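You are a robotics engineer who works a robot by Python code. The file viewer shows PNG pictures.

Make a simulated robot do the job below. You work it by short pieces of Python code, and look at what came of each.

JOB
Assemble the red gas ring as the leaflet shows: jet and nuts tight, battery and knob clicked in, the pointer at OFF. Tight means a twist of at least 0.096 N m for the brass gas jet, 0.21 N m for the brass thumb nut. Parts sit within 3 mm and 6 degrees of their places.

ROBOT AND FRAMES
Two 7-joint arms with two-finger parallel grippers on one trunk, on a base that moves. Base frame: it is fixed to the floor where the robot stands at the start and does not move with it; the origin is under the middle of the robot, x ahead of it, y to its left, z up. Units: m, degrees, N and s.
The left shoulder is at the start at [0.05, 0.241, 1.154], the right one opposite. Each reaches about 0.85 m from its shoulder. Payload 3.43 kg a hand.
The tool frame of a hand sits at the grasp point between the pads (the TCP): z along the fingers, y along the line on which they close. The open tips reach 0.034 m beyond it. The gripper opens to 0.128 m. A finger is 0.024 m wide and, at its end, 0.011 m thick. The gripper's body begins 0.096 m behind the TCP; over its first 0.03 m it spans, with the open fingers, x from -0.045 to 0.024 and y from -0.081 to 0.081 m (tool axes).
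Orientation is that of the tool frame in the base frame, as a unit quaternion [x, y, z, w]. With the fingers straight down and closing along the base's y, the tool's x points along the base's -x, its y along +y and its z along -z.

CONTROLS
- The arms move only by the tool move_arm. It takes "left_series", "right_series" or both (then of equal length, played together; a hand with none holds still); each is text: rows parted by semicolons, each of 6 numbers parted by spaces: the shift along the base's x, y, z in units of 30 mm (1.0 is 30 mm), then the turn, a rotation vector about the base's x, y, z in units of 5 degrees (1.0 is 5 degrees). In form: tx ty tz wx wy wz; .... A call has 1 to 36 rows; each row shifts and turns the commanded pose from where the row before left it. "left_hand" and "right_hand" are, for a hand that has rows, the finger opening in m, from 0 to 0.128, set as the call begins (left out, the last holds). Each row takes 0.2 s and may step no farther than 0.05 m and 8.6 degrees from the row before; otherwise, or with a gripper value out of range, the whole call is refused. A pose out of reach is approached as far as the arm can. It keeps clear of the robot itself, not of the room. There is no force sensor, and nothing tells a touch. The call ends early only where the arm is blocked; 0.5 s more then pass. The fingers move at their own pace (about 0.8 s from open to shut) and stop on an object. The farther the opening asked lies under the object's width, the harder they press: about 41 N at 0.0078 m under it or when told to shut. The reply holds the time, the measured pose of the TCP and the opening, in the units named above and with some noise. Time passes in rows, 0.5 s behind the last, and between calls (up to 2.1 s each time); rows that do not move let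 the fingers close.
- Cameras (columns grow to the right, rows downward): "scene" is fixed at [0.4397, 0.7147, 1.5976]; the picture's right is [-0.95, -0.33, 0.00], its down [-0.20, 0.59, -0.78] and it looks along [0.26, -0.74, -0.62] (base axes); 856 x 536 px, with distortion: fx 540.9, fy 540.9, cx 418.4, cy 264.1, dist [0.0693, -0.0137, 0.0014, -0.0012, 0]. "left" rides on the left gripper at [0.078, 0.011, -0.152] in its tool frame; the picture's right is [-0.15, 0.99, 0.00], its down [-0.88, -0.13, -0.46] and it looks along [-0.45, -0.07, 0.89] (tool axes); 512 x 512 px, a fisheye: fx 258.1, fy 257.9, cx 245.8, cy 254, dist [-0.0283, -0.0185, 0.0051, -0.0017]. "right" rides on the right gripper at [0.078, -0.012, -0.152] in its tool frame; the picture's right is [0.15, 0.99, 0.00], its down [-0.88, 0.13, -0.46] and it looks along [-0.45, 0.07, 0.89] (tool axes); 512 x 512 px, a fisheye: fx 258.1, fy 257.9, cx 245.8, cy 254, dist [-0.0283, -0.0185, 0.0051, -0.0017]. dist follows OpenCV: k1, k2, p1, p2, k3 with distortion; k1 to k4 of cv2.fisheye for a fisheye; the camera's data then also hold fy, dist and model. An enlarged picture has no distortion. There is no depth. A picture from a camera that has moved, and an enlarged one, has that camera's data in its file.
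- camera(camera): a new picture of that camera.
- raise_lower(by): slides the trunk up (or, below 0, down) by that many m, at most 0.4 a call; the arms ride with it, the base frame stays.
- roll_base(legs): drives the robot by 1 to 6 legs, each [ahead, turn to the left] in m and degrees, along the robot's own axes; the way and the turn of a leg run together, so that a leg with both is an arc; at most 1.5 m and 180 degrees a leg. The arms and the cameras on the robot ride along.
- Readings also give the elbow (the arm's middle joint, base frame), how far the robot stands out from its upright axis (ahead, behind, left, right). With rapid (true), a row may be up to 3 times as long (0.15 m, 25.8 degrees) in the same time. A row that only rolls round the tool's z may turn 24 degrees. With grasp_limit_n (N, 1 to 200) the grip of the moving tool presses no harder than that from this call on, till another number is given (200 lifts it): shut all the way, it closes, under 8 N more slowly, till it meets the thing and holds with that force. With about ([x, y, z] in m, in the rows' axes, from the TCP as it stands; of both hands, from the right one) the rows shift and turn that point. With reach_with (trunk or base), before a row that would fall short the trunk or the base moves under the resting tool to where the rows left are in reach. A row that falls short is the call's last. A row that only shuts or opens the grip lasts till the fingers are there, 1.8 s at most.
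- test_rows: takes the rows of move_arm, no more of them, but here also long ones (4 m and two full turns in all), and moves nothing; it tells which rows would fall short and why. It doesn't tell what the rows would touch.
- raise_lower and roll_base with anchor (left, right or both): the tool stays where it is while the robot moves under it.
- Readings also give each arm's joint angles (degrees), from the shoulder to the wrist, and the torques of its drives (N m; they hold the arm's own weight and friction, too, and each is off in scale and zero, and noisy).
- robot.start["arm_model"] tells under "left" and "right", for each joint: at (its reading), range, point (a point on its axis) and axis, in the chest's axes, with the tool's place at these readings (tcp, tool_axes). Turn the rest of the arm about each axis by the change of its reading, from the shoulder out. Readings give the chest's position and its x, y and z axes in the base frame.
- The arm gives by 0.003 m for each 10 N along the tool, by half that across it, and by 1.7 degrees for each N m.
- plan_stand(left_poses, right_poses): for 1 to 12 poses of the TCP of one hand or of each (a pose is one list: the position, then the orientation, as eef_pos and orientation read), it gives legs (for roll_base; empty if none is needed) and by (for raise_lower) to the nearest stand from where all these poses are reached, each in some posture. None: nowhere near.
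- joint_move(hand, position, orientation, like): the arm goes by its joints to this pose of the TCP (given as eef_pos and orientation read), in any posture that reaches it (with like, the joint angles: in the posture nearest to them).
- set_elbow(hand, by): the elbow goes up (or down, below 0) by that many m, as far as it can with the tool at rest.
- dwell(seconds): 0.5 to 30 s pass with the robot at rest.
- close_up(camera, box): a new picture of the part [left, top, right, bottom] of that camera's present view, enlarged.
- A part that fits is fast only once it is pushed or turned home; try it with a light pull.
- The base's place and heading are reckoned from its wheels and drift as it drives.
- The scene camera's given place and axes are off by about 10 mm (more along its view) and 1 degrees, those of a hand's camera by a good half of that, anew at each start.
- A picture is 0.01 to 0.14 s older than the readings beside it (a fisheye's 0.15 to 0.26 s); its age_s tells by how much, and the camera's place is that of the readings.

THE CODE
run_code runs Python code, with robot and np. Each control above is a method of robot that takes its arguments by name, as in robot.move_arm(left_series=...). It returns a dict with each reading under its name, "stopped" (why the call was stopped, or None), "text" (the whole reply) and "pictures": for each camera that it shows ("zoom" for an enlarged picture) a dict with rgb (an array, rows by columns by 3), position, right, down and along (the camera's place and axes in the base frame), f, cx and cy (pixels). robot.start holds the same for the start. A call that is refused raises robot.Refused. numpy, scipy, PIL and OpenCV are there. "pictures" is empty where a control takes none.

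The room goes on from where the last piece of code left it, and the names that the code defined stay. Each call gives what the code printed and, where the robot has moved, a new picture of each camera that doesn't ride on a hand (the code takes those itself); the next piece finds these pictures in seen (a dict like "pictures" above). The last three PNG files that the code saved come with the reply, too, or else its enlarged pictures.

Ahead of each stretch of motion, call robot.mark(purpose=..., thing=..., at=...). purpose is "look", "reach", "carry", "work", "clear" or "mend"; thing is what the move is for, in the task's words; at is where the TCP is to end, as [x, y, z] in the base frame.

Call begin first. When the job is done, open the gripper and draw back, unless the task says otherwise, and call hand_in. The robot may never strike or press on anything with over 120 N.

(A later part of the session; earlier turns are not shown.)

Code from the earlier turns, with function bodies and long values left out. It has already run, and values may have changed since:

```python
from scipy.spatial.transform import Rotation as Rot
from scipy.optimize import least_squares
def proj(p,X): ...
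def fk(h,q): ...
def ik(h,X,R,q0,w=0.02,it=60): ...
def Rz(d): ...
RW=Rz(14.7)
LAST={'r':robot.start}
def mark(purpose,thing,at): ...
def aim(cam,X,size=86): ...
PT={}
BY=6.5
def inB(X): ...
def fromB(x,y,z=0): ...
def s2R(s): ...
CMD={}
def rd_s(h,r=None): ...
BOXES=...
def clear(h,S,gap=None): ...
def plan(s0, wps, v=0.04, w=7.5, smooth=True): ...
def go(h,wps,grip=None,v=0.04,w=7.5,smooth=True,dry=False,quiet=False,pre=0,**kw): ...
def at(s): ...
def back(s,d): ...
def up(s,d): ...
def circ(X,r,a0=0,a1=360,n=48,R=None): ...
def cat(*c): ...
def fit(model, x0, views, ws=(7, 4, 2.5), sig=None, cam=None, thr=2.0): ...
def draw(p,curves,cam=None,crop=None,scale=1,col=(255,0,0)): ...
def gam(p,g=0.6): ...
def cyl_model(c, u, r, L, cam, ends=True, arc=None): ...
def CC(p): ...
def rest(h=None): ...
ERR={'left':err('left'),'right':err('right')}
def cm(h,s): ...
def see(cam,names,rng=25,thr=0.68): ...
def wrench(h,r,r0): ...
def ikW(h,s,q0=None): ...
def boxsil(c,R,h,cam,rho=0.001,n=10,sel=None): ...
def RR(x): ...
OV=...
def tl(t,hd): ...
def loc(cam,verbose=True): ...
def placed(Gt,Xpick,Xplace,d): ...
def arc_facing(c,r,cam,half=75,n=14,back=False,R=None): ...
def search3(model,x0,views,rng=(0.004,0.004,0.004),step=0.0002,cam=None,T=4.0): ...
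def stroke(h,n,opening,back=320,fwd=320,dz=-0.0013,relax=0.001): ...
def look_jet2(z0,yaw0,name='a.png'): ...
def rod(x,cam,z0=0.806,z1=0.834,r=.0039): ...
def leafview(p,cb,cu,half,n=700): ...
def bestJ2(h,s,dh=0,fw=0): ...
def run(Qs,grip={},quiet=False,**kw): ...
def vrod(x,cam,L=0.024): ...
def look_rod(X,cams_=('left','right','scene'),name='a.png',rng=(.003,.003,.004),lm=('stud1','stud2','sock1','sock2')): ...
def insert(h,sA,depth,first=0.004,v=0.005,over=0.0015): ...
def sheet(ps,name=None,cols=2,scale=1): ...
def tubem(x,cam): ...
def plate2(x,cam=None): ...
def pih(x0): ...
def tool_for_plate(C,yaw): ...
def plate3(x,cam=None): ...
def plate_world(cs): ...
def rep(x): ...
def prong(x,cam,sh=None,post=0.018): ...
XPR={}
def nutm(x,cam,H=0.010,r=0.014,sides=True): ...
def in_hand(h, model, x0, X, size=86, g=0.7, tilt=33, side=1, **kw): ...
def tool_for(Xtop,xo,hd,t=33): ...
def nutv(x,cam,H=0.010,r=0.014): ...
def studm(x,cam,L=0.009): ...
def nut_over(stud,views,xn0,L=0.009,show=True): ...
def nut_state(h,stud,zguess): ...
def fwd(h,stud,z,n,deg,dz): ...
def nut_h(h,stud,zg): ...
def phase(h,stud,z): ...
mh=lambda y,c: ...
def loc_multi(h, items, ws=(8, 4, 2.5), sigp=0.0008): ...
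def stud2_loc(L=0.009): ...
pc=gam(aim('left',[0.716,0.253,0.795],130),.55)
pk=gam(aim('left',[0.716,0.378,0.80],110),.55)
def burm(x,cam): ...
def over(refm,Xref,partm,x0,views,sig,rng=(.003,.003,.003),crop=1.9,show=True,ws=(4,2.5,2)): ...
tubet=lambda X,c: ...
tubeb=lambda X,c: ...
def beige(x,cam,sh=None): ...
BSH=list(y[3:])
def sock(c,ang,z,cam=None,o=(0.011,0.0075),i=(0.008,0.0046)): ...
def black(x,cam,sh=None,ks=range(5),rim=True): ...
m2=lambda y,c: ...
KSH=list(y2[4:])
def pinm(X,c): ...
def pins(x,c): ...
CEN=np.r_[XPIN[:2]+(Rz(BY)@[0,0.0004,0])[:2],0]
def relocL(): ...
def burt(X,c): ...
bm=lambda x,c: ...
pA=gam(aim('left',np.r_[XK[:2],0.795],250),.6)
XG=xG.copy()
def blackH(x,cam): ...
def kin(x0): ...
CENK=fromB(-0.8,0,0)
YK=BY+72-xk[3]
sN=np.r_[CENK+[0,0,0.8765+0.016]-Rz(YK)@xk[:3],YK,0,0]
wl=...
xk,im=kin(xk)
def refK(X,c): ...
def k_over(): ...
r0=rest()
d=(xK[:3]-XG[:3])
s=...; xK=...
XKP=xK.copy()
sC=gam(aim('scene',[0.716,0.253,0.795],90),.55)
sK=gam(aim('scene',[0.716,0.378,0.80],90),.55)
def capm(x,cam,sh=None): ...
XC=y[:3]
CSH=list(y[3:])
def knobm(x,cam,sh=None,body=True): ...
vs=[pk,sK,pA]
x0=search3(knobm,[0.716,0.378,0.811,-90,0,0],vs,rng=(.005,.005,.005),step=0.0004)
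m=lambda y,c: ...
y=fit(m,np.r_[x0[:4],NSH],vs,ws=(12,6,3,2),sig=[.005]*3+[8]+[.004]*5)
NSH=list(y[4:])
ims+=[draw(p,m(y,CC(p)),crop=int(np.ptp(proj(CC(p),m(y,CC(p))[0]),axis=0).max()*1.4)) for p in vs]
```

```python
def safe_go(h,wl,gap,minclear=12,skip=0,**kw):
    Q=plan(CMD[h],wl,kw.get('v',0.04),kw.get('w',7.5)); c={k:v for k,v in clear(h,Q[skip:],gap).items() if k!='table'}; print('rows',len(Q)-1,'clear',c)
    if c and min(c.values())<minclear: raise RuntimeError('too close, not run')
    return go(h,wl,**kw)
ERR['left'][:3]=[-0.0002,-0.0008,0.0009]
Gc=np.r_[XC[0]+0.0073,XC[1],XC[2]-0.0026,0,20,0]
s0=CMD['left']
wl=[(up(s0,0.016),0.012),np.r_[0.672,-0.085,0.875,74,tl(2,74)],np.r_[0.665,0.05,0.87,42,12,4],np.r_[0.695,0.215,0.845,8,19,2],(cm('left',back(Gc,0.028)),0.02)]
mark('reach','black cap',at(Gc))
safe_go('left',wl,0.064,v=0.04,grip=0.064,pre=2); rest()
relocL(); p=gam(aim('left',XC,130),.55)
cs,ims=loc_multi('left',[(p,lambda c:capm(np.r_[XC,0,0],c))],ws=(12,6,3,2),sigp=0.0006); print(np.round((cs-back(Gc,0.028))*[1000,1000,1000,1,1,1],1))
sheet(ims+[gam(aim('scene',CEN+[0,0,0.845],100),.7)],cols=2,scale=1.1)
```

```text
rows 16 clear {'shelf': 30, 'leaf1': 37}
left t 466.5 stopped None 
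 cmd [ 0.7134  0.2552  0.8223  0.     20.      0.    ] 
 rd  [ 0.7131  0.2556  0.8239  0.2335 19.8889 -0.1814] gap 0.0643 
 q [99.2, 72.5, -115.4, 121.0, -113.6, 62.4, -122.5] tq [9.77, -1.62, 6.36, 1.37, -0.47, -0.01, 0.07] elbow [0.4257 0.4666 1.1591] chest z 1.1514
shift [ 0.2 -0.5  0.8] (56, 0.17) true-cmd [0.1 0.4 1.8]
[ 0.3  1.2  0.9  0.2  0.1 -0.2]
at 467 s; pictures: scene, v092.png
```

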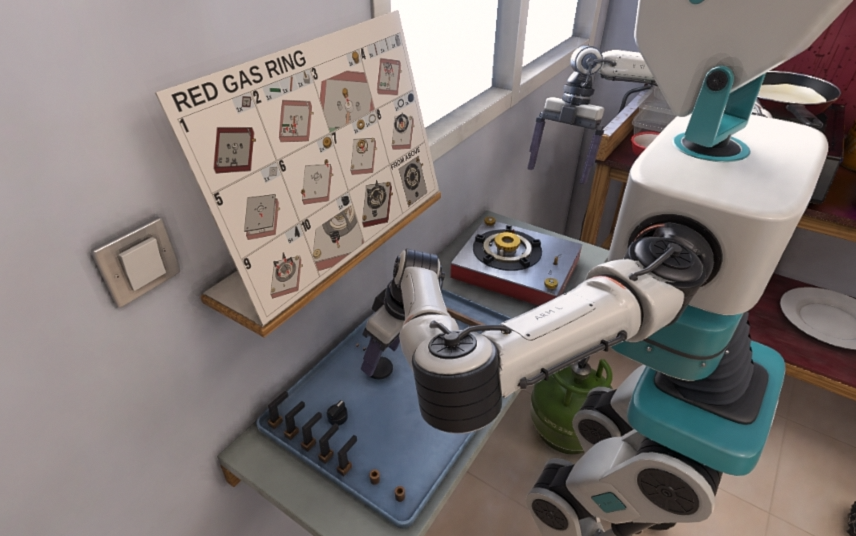

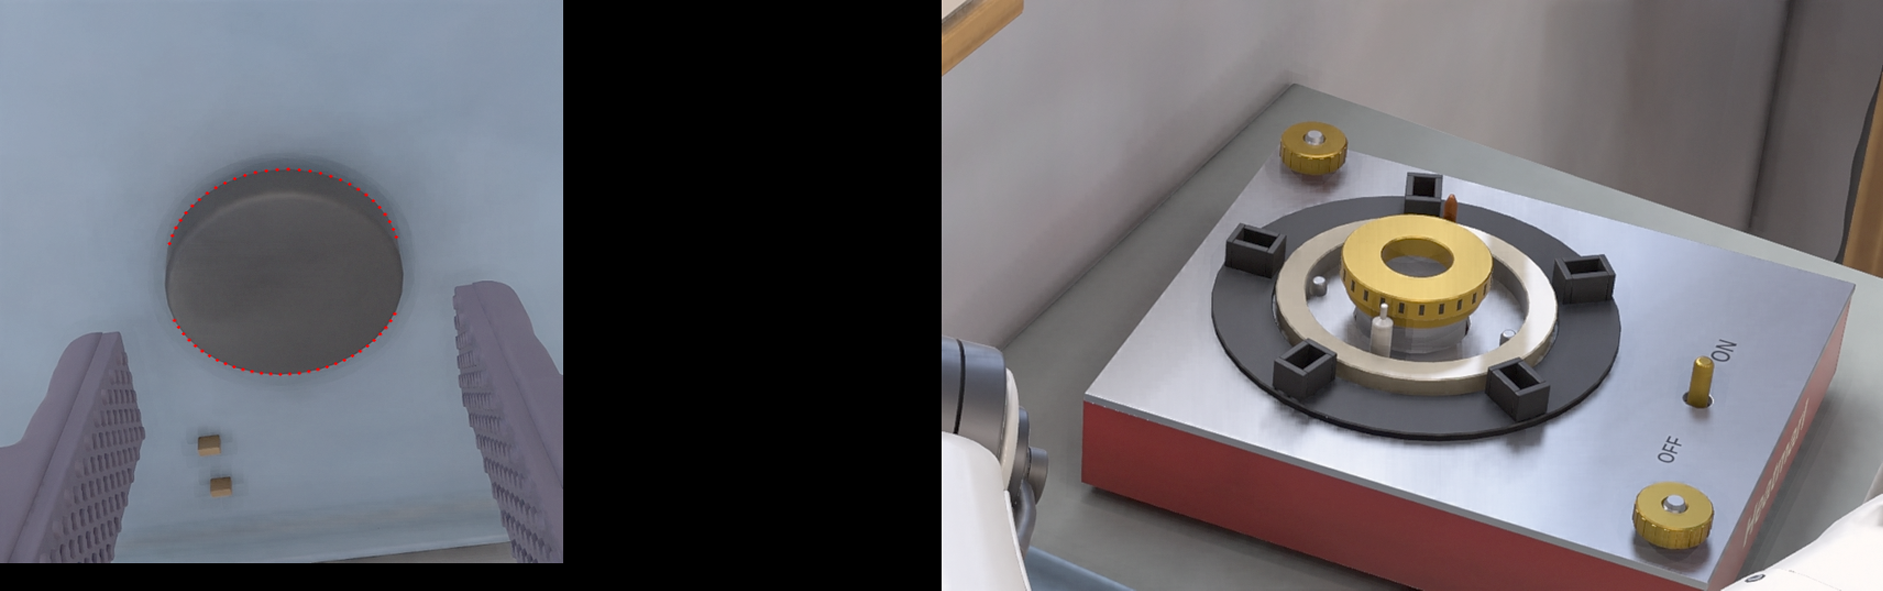

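```python
see('right',['stud2'],thr=0.6); loc('right'); OV.clear()
sA=gam(aim('scene',CEN+[0,0,0.845],100),.6); rA=gam(aim('right',CEN+[0,0,0.845],130),.6)
XKP=fit(black,XKP,[sA,rA],ws=(5,3,2),sig=[.002]*3+[1,1,1]); print('black',inB(XKP[:3]),round(XKP[3]-BY-72,2),XKP[4:],fit.info)
r0=LAST['r']; ERR['left'][1]=-0.0002; sg=cm('left',Gc)
go('left',[back(sg,0.008),(sg,0.004)],v=0.01,quiet=True); r=rest()
relocL(); p=gam(aim('left',XC,130),.55)
cs,ims=loc_multi('left',[(p,lambda c:capm(np.r_[XC,0,0],c))],ws=(12,6,3,2),sigp=0.0006); d=(cs-Gc)[:3]; print(np.round(d*1000,1))
s=CMD['left'].copy()
if np.abs(d).max()>0.0008: s[:3]-=d*0.8
r0=run({'left':np.array([CMD['left'],s,s,s,s])},{'left':0.0},quiet=True,grasp_limit_n=25); print(r0['left_finger_gap']); rest()
cs=rd_s('left'); xc,p,cam=in_hand('left',capm,np.r_[XC-Gc[:3],0,0],XC,size=130,g=.55,tilt=20,ws=(12,6,2.5),sig=[.001,.002,.0005,.5,.5]); print(xc*[1000,1000,1000,1,1],fit.info)
sheet([draw(p,capm(xc,cam(p)),cam=cam)],cols=1,scale=1.2)
```

```text
0.97 [2 4] stud2 280.0 256.3 r 3.0 (42, 0.07)
right true-rd [ 0.4 -0.5 -0. ] true-cmd [ 3.2  -1.69 -1.95  0.3  -0.04  0.03] {'stud2': 0.7}
black [ -1.   -0.6 850.3] 0.02 [ 0.029  -0.0526] (505, 0.24)
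shift [-0.1  0.2  0.9] (57, 0.21) true-cmd [-0.5 -0.9  0.8]
[-0.5 -0.7 -1. ]
0.0504
[-7.0331 -0.1103  2.2512  0.1972  0.0228] (58, 0.14)
at 471 s; pictures: scene, v093.png
```

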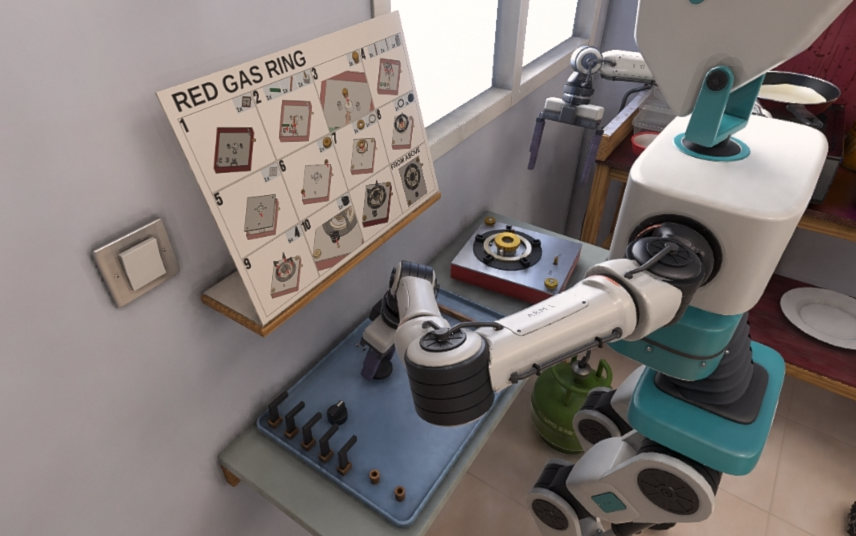

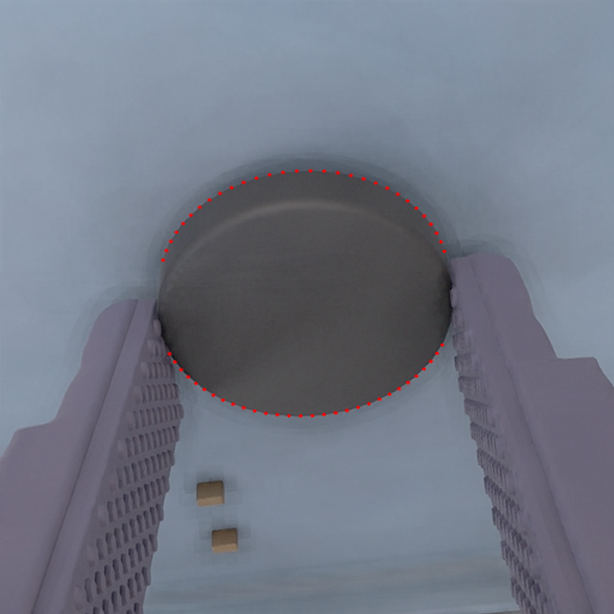

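```python
xc_=xc[:3].copy(); xc0=xc.copy(); HD=-50
ERR['left'][:3]=[-0.0005,-0.0008,0.0008]
sN=tool_for(PT['bur2']+[0,0,0.028],xc_,HD,20); s0=CMD['left']
mark('carry','black cap',at(sN))
r=go('left',[(up(s0,0.006)+[-0.001,0,0,0,0,0],0.006),(s0+[-0.012,-0.006,0.028,0,0,0],0.018)],quiet=True); r=rest(); print(r['left_finger_gap'])
xc,p,cam=in_hand('left',capm,xc0,rd_s('left')[:3]+xc_,size=130,g=.55,tilt=20,ws=(12,6,2.5),sig=[.001,.002,.001,3,3]); print(xc*[1000,1000,1000,1,1],fit.info)
if np.abs(xc[3:]).max()<4 and fit.info[0]>45:
    wl=[np.r_[0.685,0.20,0.86,-8,tl(20,-8)],np.r_[0.665,0.0,0.90,-33,tl(20,-33)],np.r_[0.669,-0.17,0.902,HD,tl(20,HD)],(cm('left',sN),0.012)]
    safe_go('left',wl,0.05,v=0.032); rest()
    see('right',['stud2'],thr=0.6); loc('right'); OV.clear(); relocL()
    a=gam(aim('left',PT['bur2']+[0,0,.012],150),.6); b=gam(aim('right',PT['bur2']+[0,0,.01],86),.6)
    burf=lambda X,c:cat(arc_facing(X-[0,0,0.0004],0.0298,c,60,30),arc_facing(X-[0,0,0.0148],0.0275,c,35,14))
    xC=over(burf,PT['bur2'],capm,np.r_[rd_s('left')[:3]+Rz(HD)@xc_,0,0],[a,b],[.003]*3+[2,2],crop=1.3)
```

```text
0.05
[-7.0184 -0.1027  2.2381  0.3375  0.1026] (62, 0.17)
rows 18 clear {'shelf': 31, 'leaf1': 39}
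left t 476.3 stopped None 
 cmd [  0.6712  -0.1854   0.8882 -50.      12.8558 -15.3209] 
 rd  [  0.6715  -0.1871   0.8894 -50.0638  12.744  -15.7945] gap 0.05 
 q [99.8, 5.7, -100.6, 98.7, -96.8, 64.7, -131.8] tq [13.74, 0.35, 6.73, -0.08, -0.32, -0.32, -0.06] elbow [0.6074 0.1814 1.1962] chest z 1.1475
0.96 [3 3] stud2 280.5 256.2 r 3.0 (43, 0.06)
right true-rd [ 0.5 -0.5  0. ] true-cmd [ 3.3  -1.63 -1.99  0.3  -0.04  0.04] {'stud2': 0.7}
left ref off [-0.1 -1.5] 0.92 (24, 0.39)
right ref off [ 0.3 -0.2] 0.88 (34, 0.12)
part - ref [ 1.   0.4 28.5] [-0.1 -0.5] (69, 0.15) 0.58
at 477 s; pictures: scene, v094.png
```

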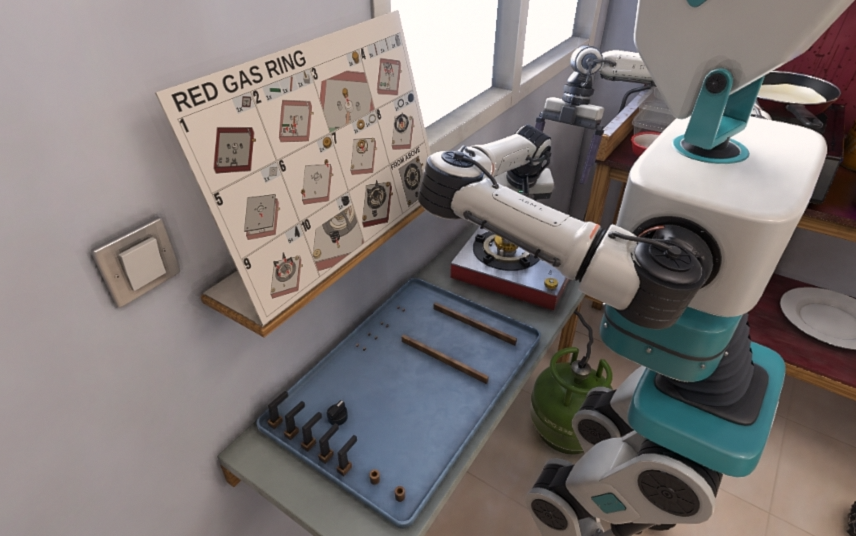

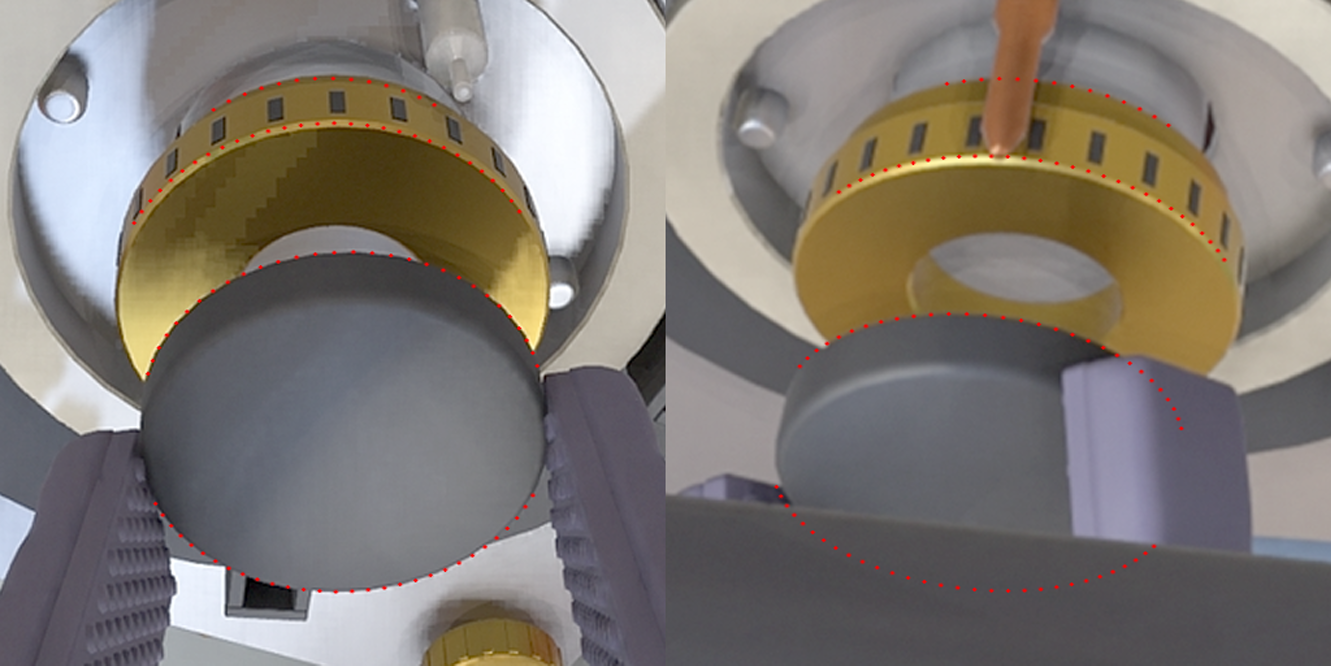

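```python
def cap_over(show):
    see('right',['stud2'],thr=0.6); loc('right',verbose=False); OV.clear(); relocL()
    a=gam(aim('left',PT['bur2']+[0,0,.005],150),.6); b=gam(aim('right',PT['bur2']+[0,0,.005],86),.6)
    return over(burf,PT['bur2'],capm,np.r_[rd_s('left')[:3]+Rz(HD)@xc_,0,0],[a,b],[.003]*3+[2,2],crop=1.3,show=show)
go('left',[CMD['left']+[-0.001,-0.0004,-0.0112,0,0,0]],v=0.006,quiet=True); r0=rest()
xC=cap_over(True); d=xC[:3]-PT['bur2']
if np.hypot(*d[:2])<0.002:
    s=CMD['left']+[-d[0]*0.8,-d[1]*0.8,-0.0008,0,0,0]
    r=go('left',[(s,0.001),(up(s,-0.005),0.002)],quiet=True); F=wrench('left',r,r0); print(F)
    if F[2]>-2.2: r=go('left',[up(s,-(d[2]-0.0083)+0.0008-0.0008)],v=0.003,quiet=True)
    r=rest(); print(wrench('left',r,r0),np.round((rd_s('left')-CMD['left'])*1000,1)[:3]); xC=cap_over(True)
```

```text
0.96 [3 3] stud2 280.4 256.5 r 2.99 (44, 0.08)
left ref off [ 0.7 -0.5] 0.93 (36, 0.17)
right ref off [ 0.2 -0.2] 0.87 (33, 0.07)
part - ref [-1.5  0.5 16.4] [-0.   0.3] (70, 0.29) 0.66
[ 0.5 -0.9 -0.2]
[-0.2 -0.1  1. ] [ 0.1 -0.7  1. ]
0.97 [3 3] stud2 280.4 256.3 r 2.99 (44, 0.07)
left ref off [0.3 0.5] 0.96 (34, 0.07)
right ref off [ 0.4 -0.2] 0.8 (32, 0.1)
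part - ref [ 0.4 -0.6  8.4] [0.1 0.1] (77, 0.23) 0.65
at 481 s; pictures: scene, v095.png, v096.png
```

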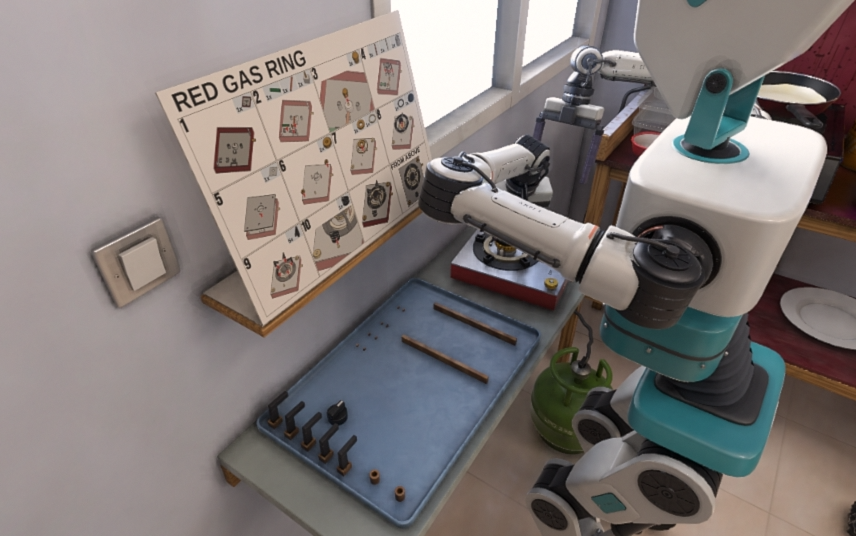

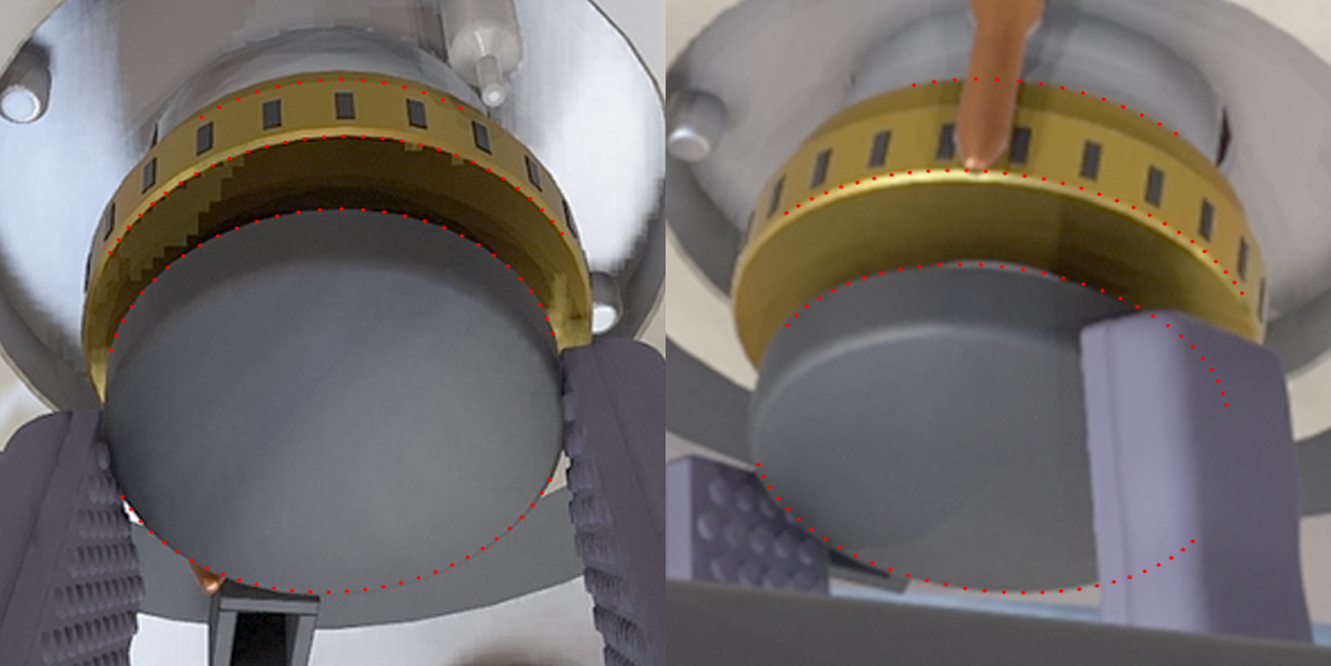

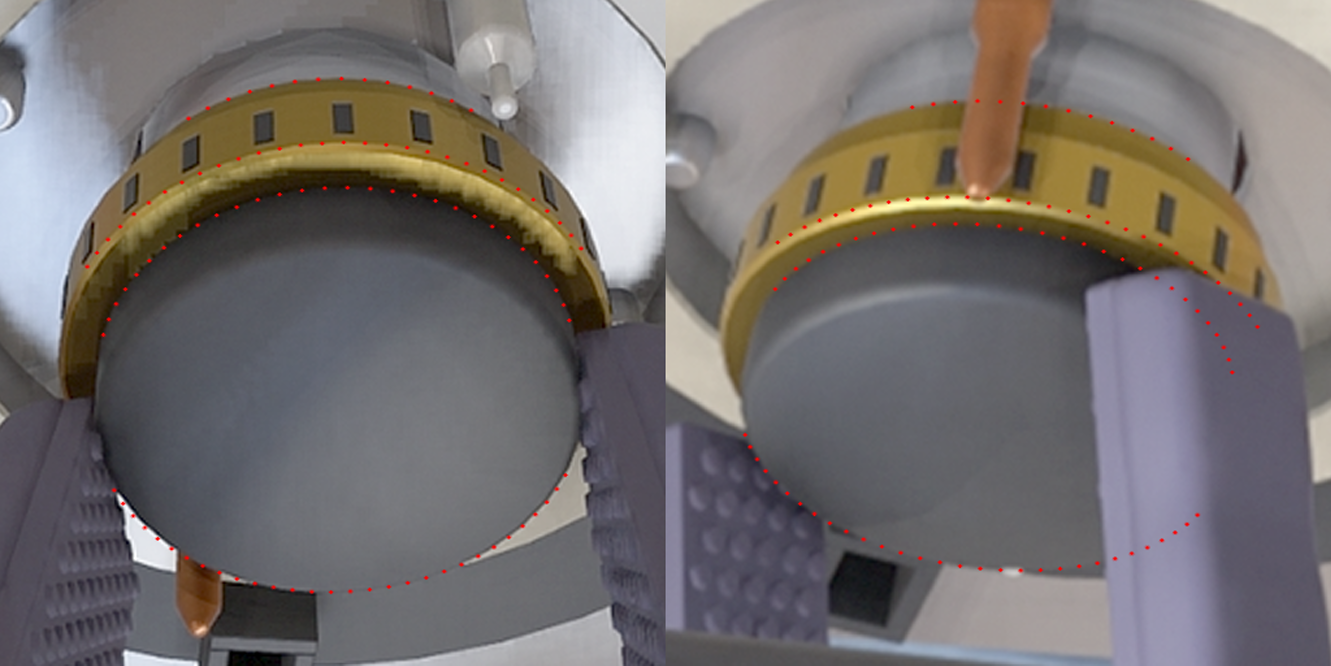

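```python
PHI=[BY+72*k for k in range(5)]
def sockX(j,z=0.889): return np.r_[XKP[:2],0]+Rz(PHI[j])@[KSH[1],0,0]+[0,0,z]
def grasp(k,yaw,t):
    # yaw 0/180: across the bar's ends; +-90: across its sides. t: lean along the yaw heading (negative: the other way)
    X=XPR[k][:3].copy(); end=(yaw%180==0)
    c=X+[0,-0.01325 if end else -0.004,0]
    f=Rz(yaw)@[1,0,0]; at_=abs(t); 
    off=np.sign(t)*min(0.012*np.cos(np.radians(at_))-0.0045,0.0004*at_) if end else 0
    s=np.r_[c+f*off+[0,0,-0.0105+0.012*np.sin(np.radians(at_))],yaw,tl(t,yaw)]; return s
def ikL(s):
    best=None
    for q7 in(-120,0,120):
        q,e,el=ikW('left',s,[88,30,-95,100,-95,75,q7])
        if e<0.002: return q
    return None
def okq(q): return q is not None and q[1]>=-14 and q[3]<=141 and abs(q[6])<=165 and abs(q[4])<155 and abs(q[5])<108 and abs(q[5])>20
def cl(S,g): 
    c={k:v for k,v in clear('left',S,g).items() if k!='table'}; return min(c.values()) if c else 40
PICK={}
for k in range(1,6):
    for yaw in(0,180,90,-90):
        for t in range(-45,46,5):
            G=grasp(k,yaw,t); g=0.05 if yaw%180==0 else 0.02
            c=cl([G,up(G,0.018)],g)
            if c<12: continue
            q=ikL(G)
            if okq(q): PICK[(k,yaw,t)]=(G,q,c)
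for k in range(1,6): print(k,{y:[t for (kk,yy,t) in PICK if kk==k and yy==y] for y in(0,180,90,-90)})
OPT={}
for (k,yaw,t),(G,q,c) in PICK.items():
    for j in range(5):
        P=placed(G,XPR[k][:3],sockX(j),PHI[j]-90); c2=cl([P,up(P,0.02)],0.05 if yaw%180==0 else 0.02)
        if c2<12: continue
        q2=ikL(P); 
        if okq(q2) and okq(ikL(up(P,0.025))): OPT[(k,j,yaw,t)]=(q,q2,c,c2)
for k in range(1,6):
    for j in range(5): print('prong',k,'socket',round(PHI[j]),{y:[t for (kk,jj,yy,t) in OPT if (kk,jj,yy)==(k,j,y)] for y in(0,180,90,-90) if any((kk,jj,yy)==(k,j,y) for (kk,jj,yy,t) in OPT)})
```

```text
1 {0: [40, 45], 180: [], 90: [], -90: []}
2 {0: [30, 35, 40, 45], 180: [], 90: [], -90: []}
3 {0: [20, 25, 30, 35, 40, 45], 180: [-45, -40], 90: [], -90: [30, 35, 40]}
4 {0: [10, 15, 20, 25, 30, 35, 40], 180: [-45, -40, -35, -30], 90: [-45, -40, -35, -30, -25], -90: [25, 30, 35, 40, 45]}
5 {0: [5, 10, 15, 20, 25, 30, 35, 40], 180: [-40, -35, -30, -25, -20, 0], 90: [-45, -40, -35, -30, -25, -20, -15, -10, -5, 0, 5, 10, 15, 20, 25, 30, 35, 40, 45], -90: [-40, -35, -30, -25, -20, -15, -10, -5, 0, 5, 10, 15, 20, 25, 30, 35, 40, 45]}
prong 1 socket 7 {}
prong 1 socket 79 {0: [40, 45]}
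prong 1 socket 151 {}
prong 1 socket 223 {}
prong 1 socket 295 {}
prong 2 socket 7 {}
prong 2 socket 79 {0: [30, 35, 40, 45]}
prong 2 socket 151 {}
prong 2 socket 223 {}
prong 2 socket 295 {}
prong 3 socket 7 {180: [-40]}
prong 3 socket 79 {0: [20, 25, 30, 35, 40, 45], 180: [-45, -40]}
prong 3 socket 151 {-90: [30, 35, 40]}
prong 3 socket 223 {}
prong 3 socket 295 {}
prong 4 socket 7 {180: [-40, -35, -30]}
prong 4 socket 79 {0: [10, 15, 20, 25, 30, 35, 40], 180: [-45, -40, -35, -30], 90: [-25], -90: [25]}
prong 4 socket 151 {0: [10, 15], 90: [-40, -35, -30, -25], -90: [25, 30, 35, 40, 45]}
prong 4 socket 223 {}
prong 4 socket 295 {}
prong 5 socket 7 {180: [-40, -35, -30, -25, -20, 0], 90: [0, 5, 10, 15, 20, 25, 30, 35, 40, 45], -90: [-40, -35, -30, -25, -20, -15]}
prong 5 socket 79 {0: [5, 10, 15, 20, 25, 30, 35, 40], 180: [-40, -35, -30, -25, -20, 0], 90: [-25, -20, -15, -10, -5, 0, 5, 10, 15, 20], -90: [-20, -15, -10, -5, 0, 5, 10, 15, 20, 25]}
prong 5 socket 151 {0: [5, 10, 15], 180: [0], 90: [-40, -35, -30, -25, -20, -15, -10, -5, 0, 5, 10, 15, 20], -90: [-20, -15, -10, -5, 0, 5, 10, 15, 20, 25, 30, 35, 40, 45]}
prong 5 socket 223 {180: [0], 90: [5, 10, 15, 20, 25, 30, 35], -90: [-35, -30, -25, -20, -15, -10, -5]}
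prong 5 socket 295 {90: [15, 20, 25, 30, 35, 40, 45], -90: [-40, -35, -30, -25, -20, -15, -10]}
at 481 s; pictures: none, as the robot has not moved
```

```python
def show(k,j,yaw,ts):
    for t in ts:
        G=grasp(k,yaw,t); g=0.05 if yaw%180==0 else 0.02; P=placed(G,XPR[k][:3],sockX(j),PHI[j]-90)
        print(k,round(PHI[j]),yaw,t,'pick',cl([G,up(G,0.014)],g),ikL(G),'| place',cl([P,up(P,0.02)],g),ikL(P),round(P[3]))
show(1,1,0,(35,38,42)); show(1,0,180,(-50,-55)); show(2,0,180,(-42,-46,-50,-55)); show(2,0,0,(28,35,45))
show(3,2,-90,(28,32,36)); show(3,2,90,(-28,-32,-36))
show(4,4,90,(45,50,55)); show(4,4,-90,(-50,-55)); show(4,3,0,(8,12)); show(4,3,180,(-30,))
show(5,3,90,(8,15,22)); show(5,3,-90,(-8,-15)); show(5,4,90,(20,30))
```

```text
1 79 0 35 pick 6 [  81   85  -97   97 -106   41 -158] | place 40 [  98    6 -104  115 -123   83  -74] -11
1 79 0 38 pick 19 [  80   86  -98   99 -109   36 -155] | place 40 [  98    5 -105  117 -127   84  -71] -11
1 79 0 42 pick 22 [  79   88  -99  101 -115   31 -151] | place 40 [  97    4 -107  119 -132   86  -67] -11
1 7 180 -50 pick 16 [ 119   91 -144  104 -135   21   46] | place -17 [ 76  29 -87  97 -87  39 -20] 97
1 7 180 -55 pick 26 [  74   92 -104  105 -162   16   73] | place -23 [ 73  31 -87  98 -84  34 -26] 97
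2 7 180 -42 pick 7 [  74   95  -97  108 -118   29   31] | place 10 [ 80  24 -88  95 -90  48 -14] 97
2 7 180 -46 pick 17 [  74   97  -99  109 -127   23   39] | place -4 [ 78  26 -87  96 -89  43 -17] 97
2 7 180 -50 pick 31 [  77   98 -105  110 -141   19   51] | place -17 [ 76  29 -87  97 -87  39 -20] 97
2 7 180 -55 pick 40 [  93  100 -124  111 -161   16   67] | place -23 [ 73  31 -87  98 -84  34 -26] 97
2 7 0 28 pick 14 [  83   87  -96   99 -101   50 -162] | place 20 [ 88  14 -92  87 -87  60 170] -83
2 7 0 35 pick 40 [  80   92  -98  104 -108   40 -157] | place 24 [ 87  19 -94  92 -86  51 168] -83
2 7 0 45 pick 40 [  75   96 -100  109 -124   25 -144] | place 0 [ 86  26 -98  96 -82  37 163] -83
3 151 -90 28 pick 20 [ 80  69 -92  49 -59  89  69] | place 40 [  97    6 -100  121 -117   78  -87] -29
3 151 -90 32 pick 36 [ 79  66 -92  42 -54  92  64] | place 40 [  97    6 -102  125 -123   79  -83] -29
3 151 -90 36 pick 40 [ 77  63 -92  33 -50  96  59] | place 40 [  97    6 -104  127 -129   81  -79] -29
3 151 90 -28 pick -2 [  79   69  -90   49  -60   89 -111] | place 40 [  82    7  -89  122 -125   92   85] 151
3 151 90 -32 pick -1 [  78   66  -90   42  -56   92 -115] | place 40 [  79    8  -89  125 -132   94   86] 151
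3 151 90 -36 pick 1 [  76   63  -90   33  -52   97 -120] | place 40 [  76    8  -90  127 -139   96   87] 151
4 295 90 45 pick -1 [  89   63 -112  106 -127  103  -41] | place 40 [  87   14 -100  105 -124   43 -137] 295
4 295 90 50 pick 14 [  89   60 -115  105 -129  105  -38] | place 40 [  84   17 -100  107 -134   40 -133] 295
4 295 90 55 pick 31 [  89   56 -118  104 -130  108  -34] | place 40 [  79   20  -98  109 -143   38 -131] 295
4 295 -90 -50 pick 14 [  78   61 -100  105 -134  110  138] | place 40 [  69   17  -84  107 -134   51   33] 115
4 295 -90 -55 pick 26 [  76   58 -102  104 -137  113  140] | place 40 [  62   19  -81  109 -140   48   31] 115
4 223 0 8 pick 9 [  86   87  -95   99  -94   73 -166] | place 40 [ 92 -20 -93  60 -82  95  34] 133
4 223 0 12 pick 26 [  85   90  -95  102  -95   69 -165] | place 40 None 133
4 223 180 -30 pick 24 [  77  103  -95  115 -106   44   20] | place 40 None 313
5 223 90 8 pick 14 [  86   87  -96  104 -100   84  -69] | place 40 [ 92 -10 -92  73 -82  84 128] 223
5 223 90 15 pick 14 [  87   85  -98  108 -107   87  -63] | place 40 [ 90  -7 -91  73 -77  80 123] 223
5 223 90 22 pick 14 [  88   82 -100  111 -113   91  -56] | place 40 [ 88  -4 -91  72 -72  78 118] 223
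5 223 -90 -8 pick 14 [  84   87  -93  104 -100   84  111] | place 40 [ 92 -10 -92  73 -82  83 -52] 43
5 223 -90 -15 pick 14 [  84   85  -94  108 -107   87  117] | place 40 [ 90  -7 -90  73 -78  81 -56] 43
5 295 90 20 pick 14 [  87   83  -99  111 -112   90  -58] | place 40 [  91   -2  -94   81  -95   68 -158] 295
5 295 90 30 pick 15 [  88   78 -103  114 -120   96  -49] | place 40 [  91    5  -96   93 -104   57 -151] 295
at 481 s; pictures: none, as the robot has not moved
```

```python
def arm_clear(h,q,ch=None):
    r=LAST['r']; Rc=RW@np.array(r['chest axes']).T; c=RW@np.array(r['chest position'])
    if ch is not None: Rc,c=ch
    t,R,P,A=fk(h,q); E=Rc@P[3]+c; Wr=Rc@P[5]+c; out={}
    pts=[(E,0.062)]+[(E+(Wr-E)*f,0.046-0.012*f) for f in np.linspace(0.15,1,18)]
    for n,(lo,hi) in BOXES.items():
        d=min(np.linalg.norm(np.maximum(0,np.maximum(np.array(lo)-X,X-np.array(hi))))-rr for X,rr in pts)
        if d<0.04: out[n]=round(d*1000)
    return out,E
def swivel(s,q7,ch=None):
    r=LAST['r']; Rc=RW@np.array(r['chest axes']).T; c=RW@np.array(r['chest position'])
    if ch is not None: Rc,c=ch
    p=Rc.T@(at(s)-c); R=Rc.T@s2R(s)
    for j1 in(50,65,80,95,110,125,140):
        def res(q):
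            t,Rq,P,A=fk('left',q); return np.r_[(t-p)*10,Rot.from_matrix(Rq@R.T).as_rotvec(),(q[0]-j1)*0.002]
        o=least_squares(res,[j1,15,-95,95,-90,60,q7]); cc,E=arm_clear('left',o.x,(Rc,c)); print('  ',np.round(o.x).astype(int),np.round(E,2),cc)
for t in(27,):
    G=grasp(2,0,t); P=placed(G,XPR[2][:3],sockX(0),PHI[0]-90); print('t',t,clear('left',[P,up(P,.02)],0.05)); swivel(P,-180)
```

```text
t 27 {'sill': 20}
   [  50   -5  -39   86 -134  102 -205] [0.55 0.14 0.96] {'shelf': 34}
   [  65    8  -61   86 -112   85 -194] [0.59 0.2  1.03] {'shelf': 5, 'leaf1': 11}
   [  80   13  -81   86  -96   69 -190] [0.61 0.22 1.1 ] {'shelf': -2, 'leaf1': -1, 'leaf2': 39}
   [  95   13 -101   86  -80   54 -191] [0.61 0.22 1.17] {'shelf': 15, 'leaf1': -2, 'leaf2': 21}
   [ 110    7 -121   86  -57   39 -199] [0.6  0.19 1.24] {'leaf1': 6, 'leaf2': 22}
   [ 125   -6 -144   86   -7   28 -232] [0.56 0.13 1.31] {'leaf1': 37}
   [ 137  -41 -180   86   74   50 -282] [ 0.47 -0.03  1.31] {}
at 481 s; pictures: none, as the robot has not moved
```

```python
r=LAST['r']; Rc0=RW@np.array(r['chest axes']).T; c0=RW@np.array(r['chest position']); print(c0,r['stands out'])
def chest(dh,fw=0): return Rz(dh)@Rc0,c0+Rz(dh)@Rc0@[fw,0,0]
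def ikC(s,ch):
    Rc,c=ch; p=Rc.T@(at(s)-c); R=Rc.T@s2R(s)
    for q7 in(-120,0,120):
        q,e,P=ik('left',p,R,[88,30,-95,100,-95,75,q7],w=0.004)
        if e<0.002: return np.round(q).astype(int)
def ev(k,j,yaw,t,ch):
    G=grasp(k,yaw,t); g=0.05 if yaw%180==0 else 0.02; P=placed(G,XPR[k][:3],sockX(j),PHI[j]-90); q,q2=ikC(G,ch),ikC(up(P,0.01),ch)
    f=lambda q:'' if q is None else arm_clear('left',q,ch)[0]
    print(' ',k,round(PHI[j]),yaw,t,'pick',cl([G,up(G,0.014)],g),q,f(q),'| place',cl([P,up(P,0.02)],g),q2,f(q2))
for dh in(-12,-20):
    ch=chest(dh); print('turn',dh)
    for a_ in((1,1,0,38),(2,2,0,29),(3,3,0,20),(3,0,0,20),(4,4,0,12),(4,0,0,12),(4,3,0,12),(4,0,90,50),(5,0,90,0),(5,0,-90,0),(5,4,90,0),(5,4,-90,0),(5,4,-90,-12)): ev(*a_,ch)
```

```text
[ 0.2448 -0.057   1.1475] [0.498, 0.28, 0.304, 0.595]
turn -12
  1 79 0 38 pick 19 [  77  106  -99  105 -107   31 -157] {'shelf': 38} | place 40 [ 100   16 -106  126 -125   90  -63] {'leaf1': -10, 'leaf2': 1}
  2 151 0 29 pick 17 [  81  109  -98  106 -100   45 -164] {'shelf': 37} | place 40 [ 101  -10 -104   86  -83  104  -12] {'leaf1': 34}
  3 223 0 20 pick 17 [  83  110  -97  108  -97   57 -166] {'shelf': 38} | place 40 [ 93 -12 -96  57 -72 103  36] {'leaf1': 35}
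  3 7 0 20 pick 17 [  83  110  -97  108  -97   57 -166] {'shelf': 38} | place 18 None 
  4 295 0 12 pick 26 [  84  111  -96  108  -94   66 -168] {} | place -24 [ 92   1 -92  64 -75  87 101] {'shelf': 15, 'leaf1': -6, 'leaf2': 12}
  4 7 0 12 pick 26 [  84  111  -96  108  -94   66 -168] {} | place 15 None 
  4 223 0 12 pick 26 [  84  111  -96  108  -94   66 -168] {} | place 40 [ 94  -6 -94  70 -77  96  42] {'shelf': 34, 'leaf1': 10, 'leaf2': 27}
  4 7 90 50 pick 14 [  84   80 -111  115 -133  107  -36] {'shelf': 39} | place 40 [ 100   -4 -112  103 -124   98  -49] {'leaf1': 10, 'leaf2': 23}
  5 7 90 0 pick 14 [ 82 109 -94 105 -90  78 -81] {'shelf': 29, 'leaf1': 33} | place 22 [ 95   9 -95  75 -84  87 -94] {'shelf': 22, 'leaf1': -15, 'leaf2': 2}
  5 7 -90 0 pick 14 [ 81 109 -94 105 -90  78  99] {'shelf': 29, 'leaf1': 34} | place -24 [ 94   9 -94  75 -85  88  86] {'shelf': 18, 'leaf1': -15, 'leaf2': 2}
  5 295 90 0 pick 14 [ 82 109 -94 105 -90  78 -81] {'shelf': 29, 'leaf1': 33} | place 39 [  94   -3  -94   67  -84   88 -161] {'shelf': 28, 'leaf1': 2, 'leaf2': 19}
  5 295 -90 0 pick 14 [ 81 109 -94 105 -90  78  99] {'shelf': 29, 'leaf1': 34} | place 39 [ 93  -3 -92  67 -86  89  19] {'shelf': 24, 'leaf1': 1, 'leaf2': 19}
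  5 295 -90 -12 pick 14 [  82  107  -94  114 -104   82  113] {'shelf': 29, 'leaf1': 34} | place 40 [ 91   8 -90  85 -94  79  27] {'shelf': 6, 'leaf1': -15, 'leaf2': 4}
turn -20
  1 79 0 38 pick 19 [  74  119 -102  107 -102   26 -162] {} | place 40 [ 100   24 -108  133 -125   93  -57] {'shelf': 31, 'leaf1': -35, 'leaf2': -29, 'leaf3': 26}
  2 151 0 29 pick 17 [  80  122 -101  108  -97   42 -169] {'shelf': 38} | place 40 [ 102   -1 -105   94  -81  103   -6] {'leaf1': 18, 'leaf2': 22}
  3 223 0 20 pick 17 [  83  123  -99  110  -95   55 -170] {'shelf': 35} | place 40 [ 94   1 -97  69 -70 100  43] {'shelf': 25, 'leaf1': -3, 'leaf2': 10}
  3 7 0 20 pick 17 [  83  123  -99  110  -95   55 -170] {'shelf': 35} | place 18 None 
  4 295 0 12 pick 26 [  83  125  -97  110  -92   64 -172] {} | place -24 [ 93  14 -92  76 -76  85 108] {'shelf': 3, 'leaf1': -42, 'leaf2': -25}
  4 7 0 12 pick 26 [  83  125  -97  110  -92   64 -172] {} | place 15 None 
  4 223 0 12 pick 26 [  83  125  -97  110  -92   64 -172] {} | place 40 [ 94   6 -94  81 -76  95  49] {'shelf': 13, 'leaf1': -26, 'leaf2': -10}
  4 7 90 50 pick 14 [  79   94 -109  120 -135  105  -36] {} | place 40 [ 101    4 -114  110 -122  101  -43] {'leaf1': -8, 'leaf2': -2}
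  5 7 90 0 pick 14 [ 81 123 -96 107 -89  76 -84] {'shelf': 32, 'leaf1': 36} | place 22 [ 95  21 -95  86 -85  87 -87] {'shelf': 10, 'leaf1': -47, 'leaf2': -30}
  5 7 -90 0 pick 14 [ 82 123 -96 107 -89  76  96] {'shelf': 31, 'leaf1': 35} | place -24 [ 95  21 -95  86 -85  87  93] {'shelf': 10, 'leaf1': -47, 'leaf2': -30}
  5 295 90 0 pick 14 [ 81 123 -96 107 -89  76 -84] {'shelf': 32, 'leaf1': 36} | place 39 [  95    9  -95   78  -84   87 -154] {'shelf': 14, 'leaf1': -35, 'leaf2': -18}
  5 295 -90 0 pick 14 [ 82 123 -96 107 -89  76  96] {'shelf': 31, 'leaf1': 35} | place 39 [ 93   9 -93  78 -86  88  26] {'shelf': 4, 'leaf1': -36, 'leaf2': -18}
  5 295 -90 -12 pick 14 [  83  121  -97  116 -104   80  109] {'shelf': 28, 'leaf1': 33} | place 40 [ 91  19 -90  94 -95  80  33] {'shelf': -8, 'leaf1': -47, 'leaf2': -26}
at 481 s; pictures: none, as the robot has not moved
```

```python
def grasp(k,yaw,t,deep=None):
    X=XPR[k][:3].copy(); end=(yaw%180==0); f=Rz(yaw)@[1,0,0]; at_=abs(t)
    if end:
        c=X+[0,-0.01325,0]; off=np.sign(t)*min(0.012*np.cos(np.radians(at_))-0.0045,0.0004*at_); deep=deep or 0.0115
    else:
        c=X+[0,-0.003,0]; off=0; deep=deep or 0.016
    return np.r_[c+f*off+[0,0,-deep+0.012*np.sin(np.radians(at_))],yaw,tl(t,yaw)]
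ch=chest(0)
def ev(k,j,yaw,t,ch):
    G=grasp(k,yaw,t); g=0.05 if yaw%180==0 else 0.02; P=placed(G,XPR[k][:3],sockX(j),PHI[j]-90); q,q2=ikC(up(G,0.014),ch),ikC(up(P,0.015),ch)
    f=lambda q:'' if q is None else arm_clear('left',q,ch)[0]
    print(' ',k,round(PHI[j]),yaw,t,'pick',{n:v for n,v in clear('left',[G,up(G,0.014)],g).items() if n!='table'},q,f(q),'| place',cl([P,up(P,0.02)],g),q2,f(q2))
for a_ in((1,1,0,38),(1,1,0,41),(2,0,90,50),(2,0,90,55),(2,0,-90,-52),(2,0,-90,-56),(2,4,90,53),(2,4,-90,-53),(3,2,-90,28),(3,2,-90,31),(4,4,90,50),(4,4,90,53),(4,4,-90,-51),(4,0,90,51),(5,3,90,10),(5,3,-90,-10),(5,3,-90,-5)): ev(*a_,ch)
```

```text
1 79 0 38 pick {'wall': 21, 'shelf': 20, 'leaf1': 31} [  82   87  -97   99 -108   39 -157] {'shelf': 34} | place 40 [  99    5 -104  117 -125   84  -72] {'leaf1': 34}
  1 79 0 41 pick {'wall': 22, 'shelf': 33} [  80   88  -98  101 -112   34 -153] {} | place 40 [  99    4 -105  119 -128   86  -69] {'leaf1': 34}
  2 7 90 50 pick {'wall': 10, 'shelf': 15, 'leaf1': 33} [  90   49 -114   86 -126  100  -47] {'shelf': -7, 'leaf1': 11} | place 40 [  98  -15 -109   93 -128   93  -58] {}
  2 7 90 55 pick {'wall': 10, 'shelf': 33} [  89   46 -116   85 -128  102  -44] {'shelf': 2, 'leaf1': 20} | place 40 [  97  -17 -112   94 -132   96  -55] {}
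  2 7 -90 -52 pick {'wall': 10, 'shelf': 22, 'leaf1': 40} [  81   50 -102   85 -134  106  130] {'shelf': 7, 'leaf1': 25} | place 40 [  89  -13 -104   94 -138  101  117] {}
  2 7 -90 -56 pick {'wall': 10, 'shelf': 32} [  80   48 -103   84 -137  108  132] {'shelf': 16, 'leaf1': 34} | place 40 [  88  -14 -106   94 -142  103  119] {}
  2 295 90 53 pick {'wall': 10, 'shelf': 25} [  89   47 -115   85 -127  102  -45] {'shelf': 0, 'leaf1': 17} | place 40 [  82   18  -98  109 -138   39 -131] {'shelf': 35, 'leaf1': 39}
  2 295 -90 -53 pick {'wall': 10, 'shelf': 25} [  81   49 -102   85 -135  106  131] {'shelf': 7, 'leaf1': 25} | place 40 [  67   19  -82  109 -137   49   33] {}
  3 151 -90 28 pick {'shelf': 24, 'leaf1': 27} [ 81  69 -92  49 -59  90  69] {'shelf': 27, 'leaf1': 31} | place 40 [  99    6  -99  122 -116   79  -87] {'leaf1': 35}
  3 151 -90 31 pick {'shelf': 36} [ 81  67 -92  44 -56  92  66] {'shelf': 32, 'leaf1': 35} | place 40 [  98    6 -100  124 -120   79  -84] {'leaf1': 33}
  4 295 90 50 pick {'shelf': 19, 'leaf1': 38} [  90   60 -115  106 -128  106  -38] {'shelf': 36} | place 40 [  85   17  -99  108 -132   40 -133] {'shelf': 34, 'leaf1': 36}
  4 295 90 53 pick {'shelf': 29} [  90   58 -117  105 -129  107  -36] {} | place 40 [  82   18  -98  109 -138   39 -131] {'shelf': 35, 'leaf1': 39}
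  4 295 -90 -51 pick {'shelf': 23} [  79   61 -101  106 -134  111  138] {'shelf': 37} | place 40 [  69   18  -84  108 -134   50   33] {}
  4 7 90 51 pick {'shelf': 23} [  90   59 -115  106 -129  106  -38] {'shelf': 35} | place 40 [  97  -15 -110   94 -129   94  -57] {}
  5 223 90 10 pick {'shelf': 14, 'leaf1': 18} [  88   87  -96  106 -102   86  -68] {'shelf': 32, 'leaf1': 36} | place 40 [ 92  -9 -91  73 -79  83 127] {'leaf1': 39}
  5 223 -90 -10 pick {'shelf': 14, 'leaf1': 18} [  85   87  -93  106 -102   86  112] {'shelf': 32, 'leaf1': 36} | place 40 [ 92  -9 -91  73 -80  83 -53] {'leaf1': 39}
  5 223 -90 -5 pick {'shelf': 14, 'leaf1': 18} [ 85  88 -93 102 -97  84 107] {'shelf': 31, 'leaf1': 35} | place 40 [ 94 -12 -92  73 -82  85 -50] {}
at 481 s; pictures: none, as the robot has not moved
```

```python
for a_ in((2,2,-90,28),(2,2,-90,31),(2,2,-90,34),(3,0,90,52),(3,0,90,55),(3,0,-90,-52),(3,4,90,52),(3,4,90,55),(3,4,-90,-52),(4,0,-90,-51)): ev(*a_,ch)
G=grasp(2,-90,29); swivel(up(G,0.007),60)
G=grasp(3,90,53); print(); swivel(up(G,0.014),-40)
G=grasp(2,90,55); print(); swivel(up(G,0.014),-40)
```

```text
2 151 -90 28 pick {'wall': 10, 'shelf': 26, 'leaf1': 30} [ 82  56 -92  27 -59  95  62] {'shelf': 1, 'leaf1': 4} | place 40 [  99    6  -99  122 -116   79  -87] {'leaf1': 35}
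  2 151 -90 31 pick {'wall': 10, 'shelf': 38} [ 80  48 -92  10 -57 101  54] {'shelf': -8, 'leaf1': -1} | place 40 [  98    6 -100  124 -120   79  -84] {'leaf1': 33}
  2 151 -90 34 pick {'wall': 10} None  | place 40 [  98    6 -101  126 -124   80  -81] {'leaf1': 33}
  3 7 90 52 pick {'shelf': 21, 'leaf1': 39} [  90   53 -115   96 -127  104  -41] {'shelf': 15, 'leaf1': 31} | place 40 [  97  -16 -110   94 -130   94  -57] {}
  3 7 90 55 pick {'shelf': 32} [  90   51 -117   95 -128  106  -39] {'shelf': 19, 'leaf1': 36} | place 40 [  97  -17 -112   94 -132   96  -55] {}
  3 7 -90 -52 pick {'shelf': 21, 'leaf1': 39} [  80   55 -101   96 -134  109  135] {'shelf': 20, 'leaf1': 38} | place 40 [  89  -13 -104   94 -138  101  117] {}
  3 295 90 52 pick {'shelf': 21, 'leaf1': 39} [  90   53 -115   96 -127  104  -41] {'shelf': 15, 'leaf1': 31} | place 40 [  83   18  -99  108 -136   39 -132] {'shelf': 35, 'leaf1': 39}
  3 295 90 55 pick {'shelf': 32} [  90   51 -117   95 -128  106  -39] {'shelf': 19, 'leaf1': 36} | place 40 [  80   19  -98  110 -141   38 -131] {'shelf': 38}
  3 295 -90 -52 pick {'shelf': 21, 'leaf1': 39} [  80   55 -101   96 -134  109  135] {'shelf': 20, 'leaf1': 38} | place 40 [  68   18  -83  108 -135   50   33] {}
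  4 7 -90 -51 pick {'shelf': 23} [  79   61 -101  106 -134  111  138] {'shelf': 37} | place 40 [  89  -13 -104   94 -137  100  117] {}
   [  63   44    0   25 -137  111   59] [0.52 0.39 1.06] {'shelf': -5, 'leaf1': 8}
   [  65   44    0   22 -139  110   57] [0.52 0.39 1.07] {'shelf': -7, 'leaf1': 5}
   [ 80  54 -90  22 -59  96  60] [0.51 0.41 1.11] {'shelf': -1, 'leaf1': 5}
   [  95   44 -180   22   18   91   46] [0.54 0.39 1.15] {'shelf': -12, 'leaf1': -8}
   [  97   44 -180   26   16   89   46] [0.53 0.39 1.16] {'shelf': -11, 'leaf1': -9}
   [  99   44 -180   28   15   87   46] [0.53 0.39 1.16] {'shelf': -11, 'leaf1': -8}
   [ 236 -226 -180   35   50 -111  243] [0.5  0.4  1.04] {'shelf': 3, 'leaf1': 15}

   [  50   52  -61   96 -159  120  -62] [0.48 0.41 1.02] {'shelf': 39}
   [  65   55  -82   96 -145  115  -52] [0.49 0.42 1.07] {'shelf': 33}
   [  80   55 -102   96 -135  110  -45] [0.5  0.42 1.11] {'shelf': 25}
   [  95   51 -123   96 -124  102  -38] [0.52 0.4  1.15] {'shelf': 14, 'leaf1': 30}
   [ 110   40 -148   96 -110   88  -31] [0.55 0.36 1.22] {'shelf': -1, 'leaf1': 13}
   [ 119   12 -180   96  -84   58  -27] [0.58 0.24 1.28] {'shelf': -17, 'leaf1': -6, 'leaf2': 39}
   [ 119   12 -180   96  -84   58  -27] [0.58 0.24 1.28] {'shelf': -17, 'leaf1': -6, 'leaf2': 39}

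   [  50   44  -56   85 -168  118  -69] [0.5  0.38 1.01] {}
   [  65   48  -80   85 -150  113  -57] [0.51 0.39 1.06] {'shelf': 30}
   [  80   48 -102   85 -136  107  -49] [0.53 0.39 1.1 ] {'shelf': 14, 'leaf1': 32}
   [  95   43 -126   85 -122   98  -41] [0.55 0.37 1.16] {'shelf': -5, 'leaf1': 11}
   [ 110   28 -158   85 -100   79  -34] [0.58 0.31 1.23] {'shelf': -30, 'leaf1': -16, 'leaf2': 39}
   [ 114   10 -180   85  -79   60  -34] [0.59 0.22 1.25] {'shelf': -36, 'leaf1': -25, 'leaf2': 23}
   [ 114   10 -180   85  -79   60  -34] [0.59 0.22 1.25] {'shelf': -36, 'leaf1': -25, 'leaf2': 23}
at 481 s; pictures: none, as the robot has not moved
```

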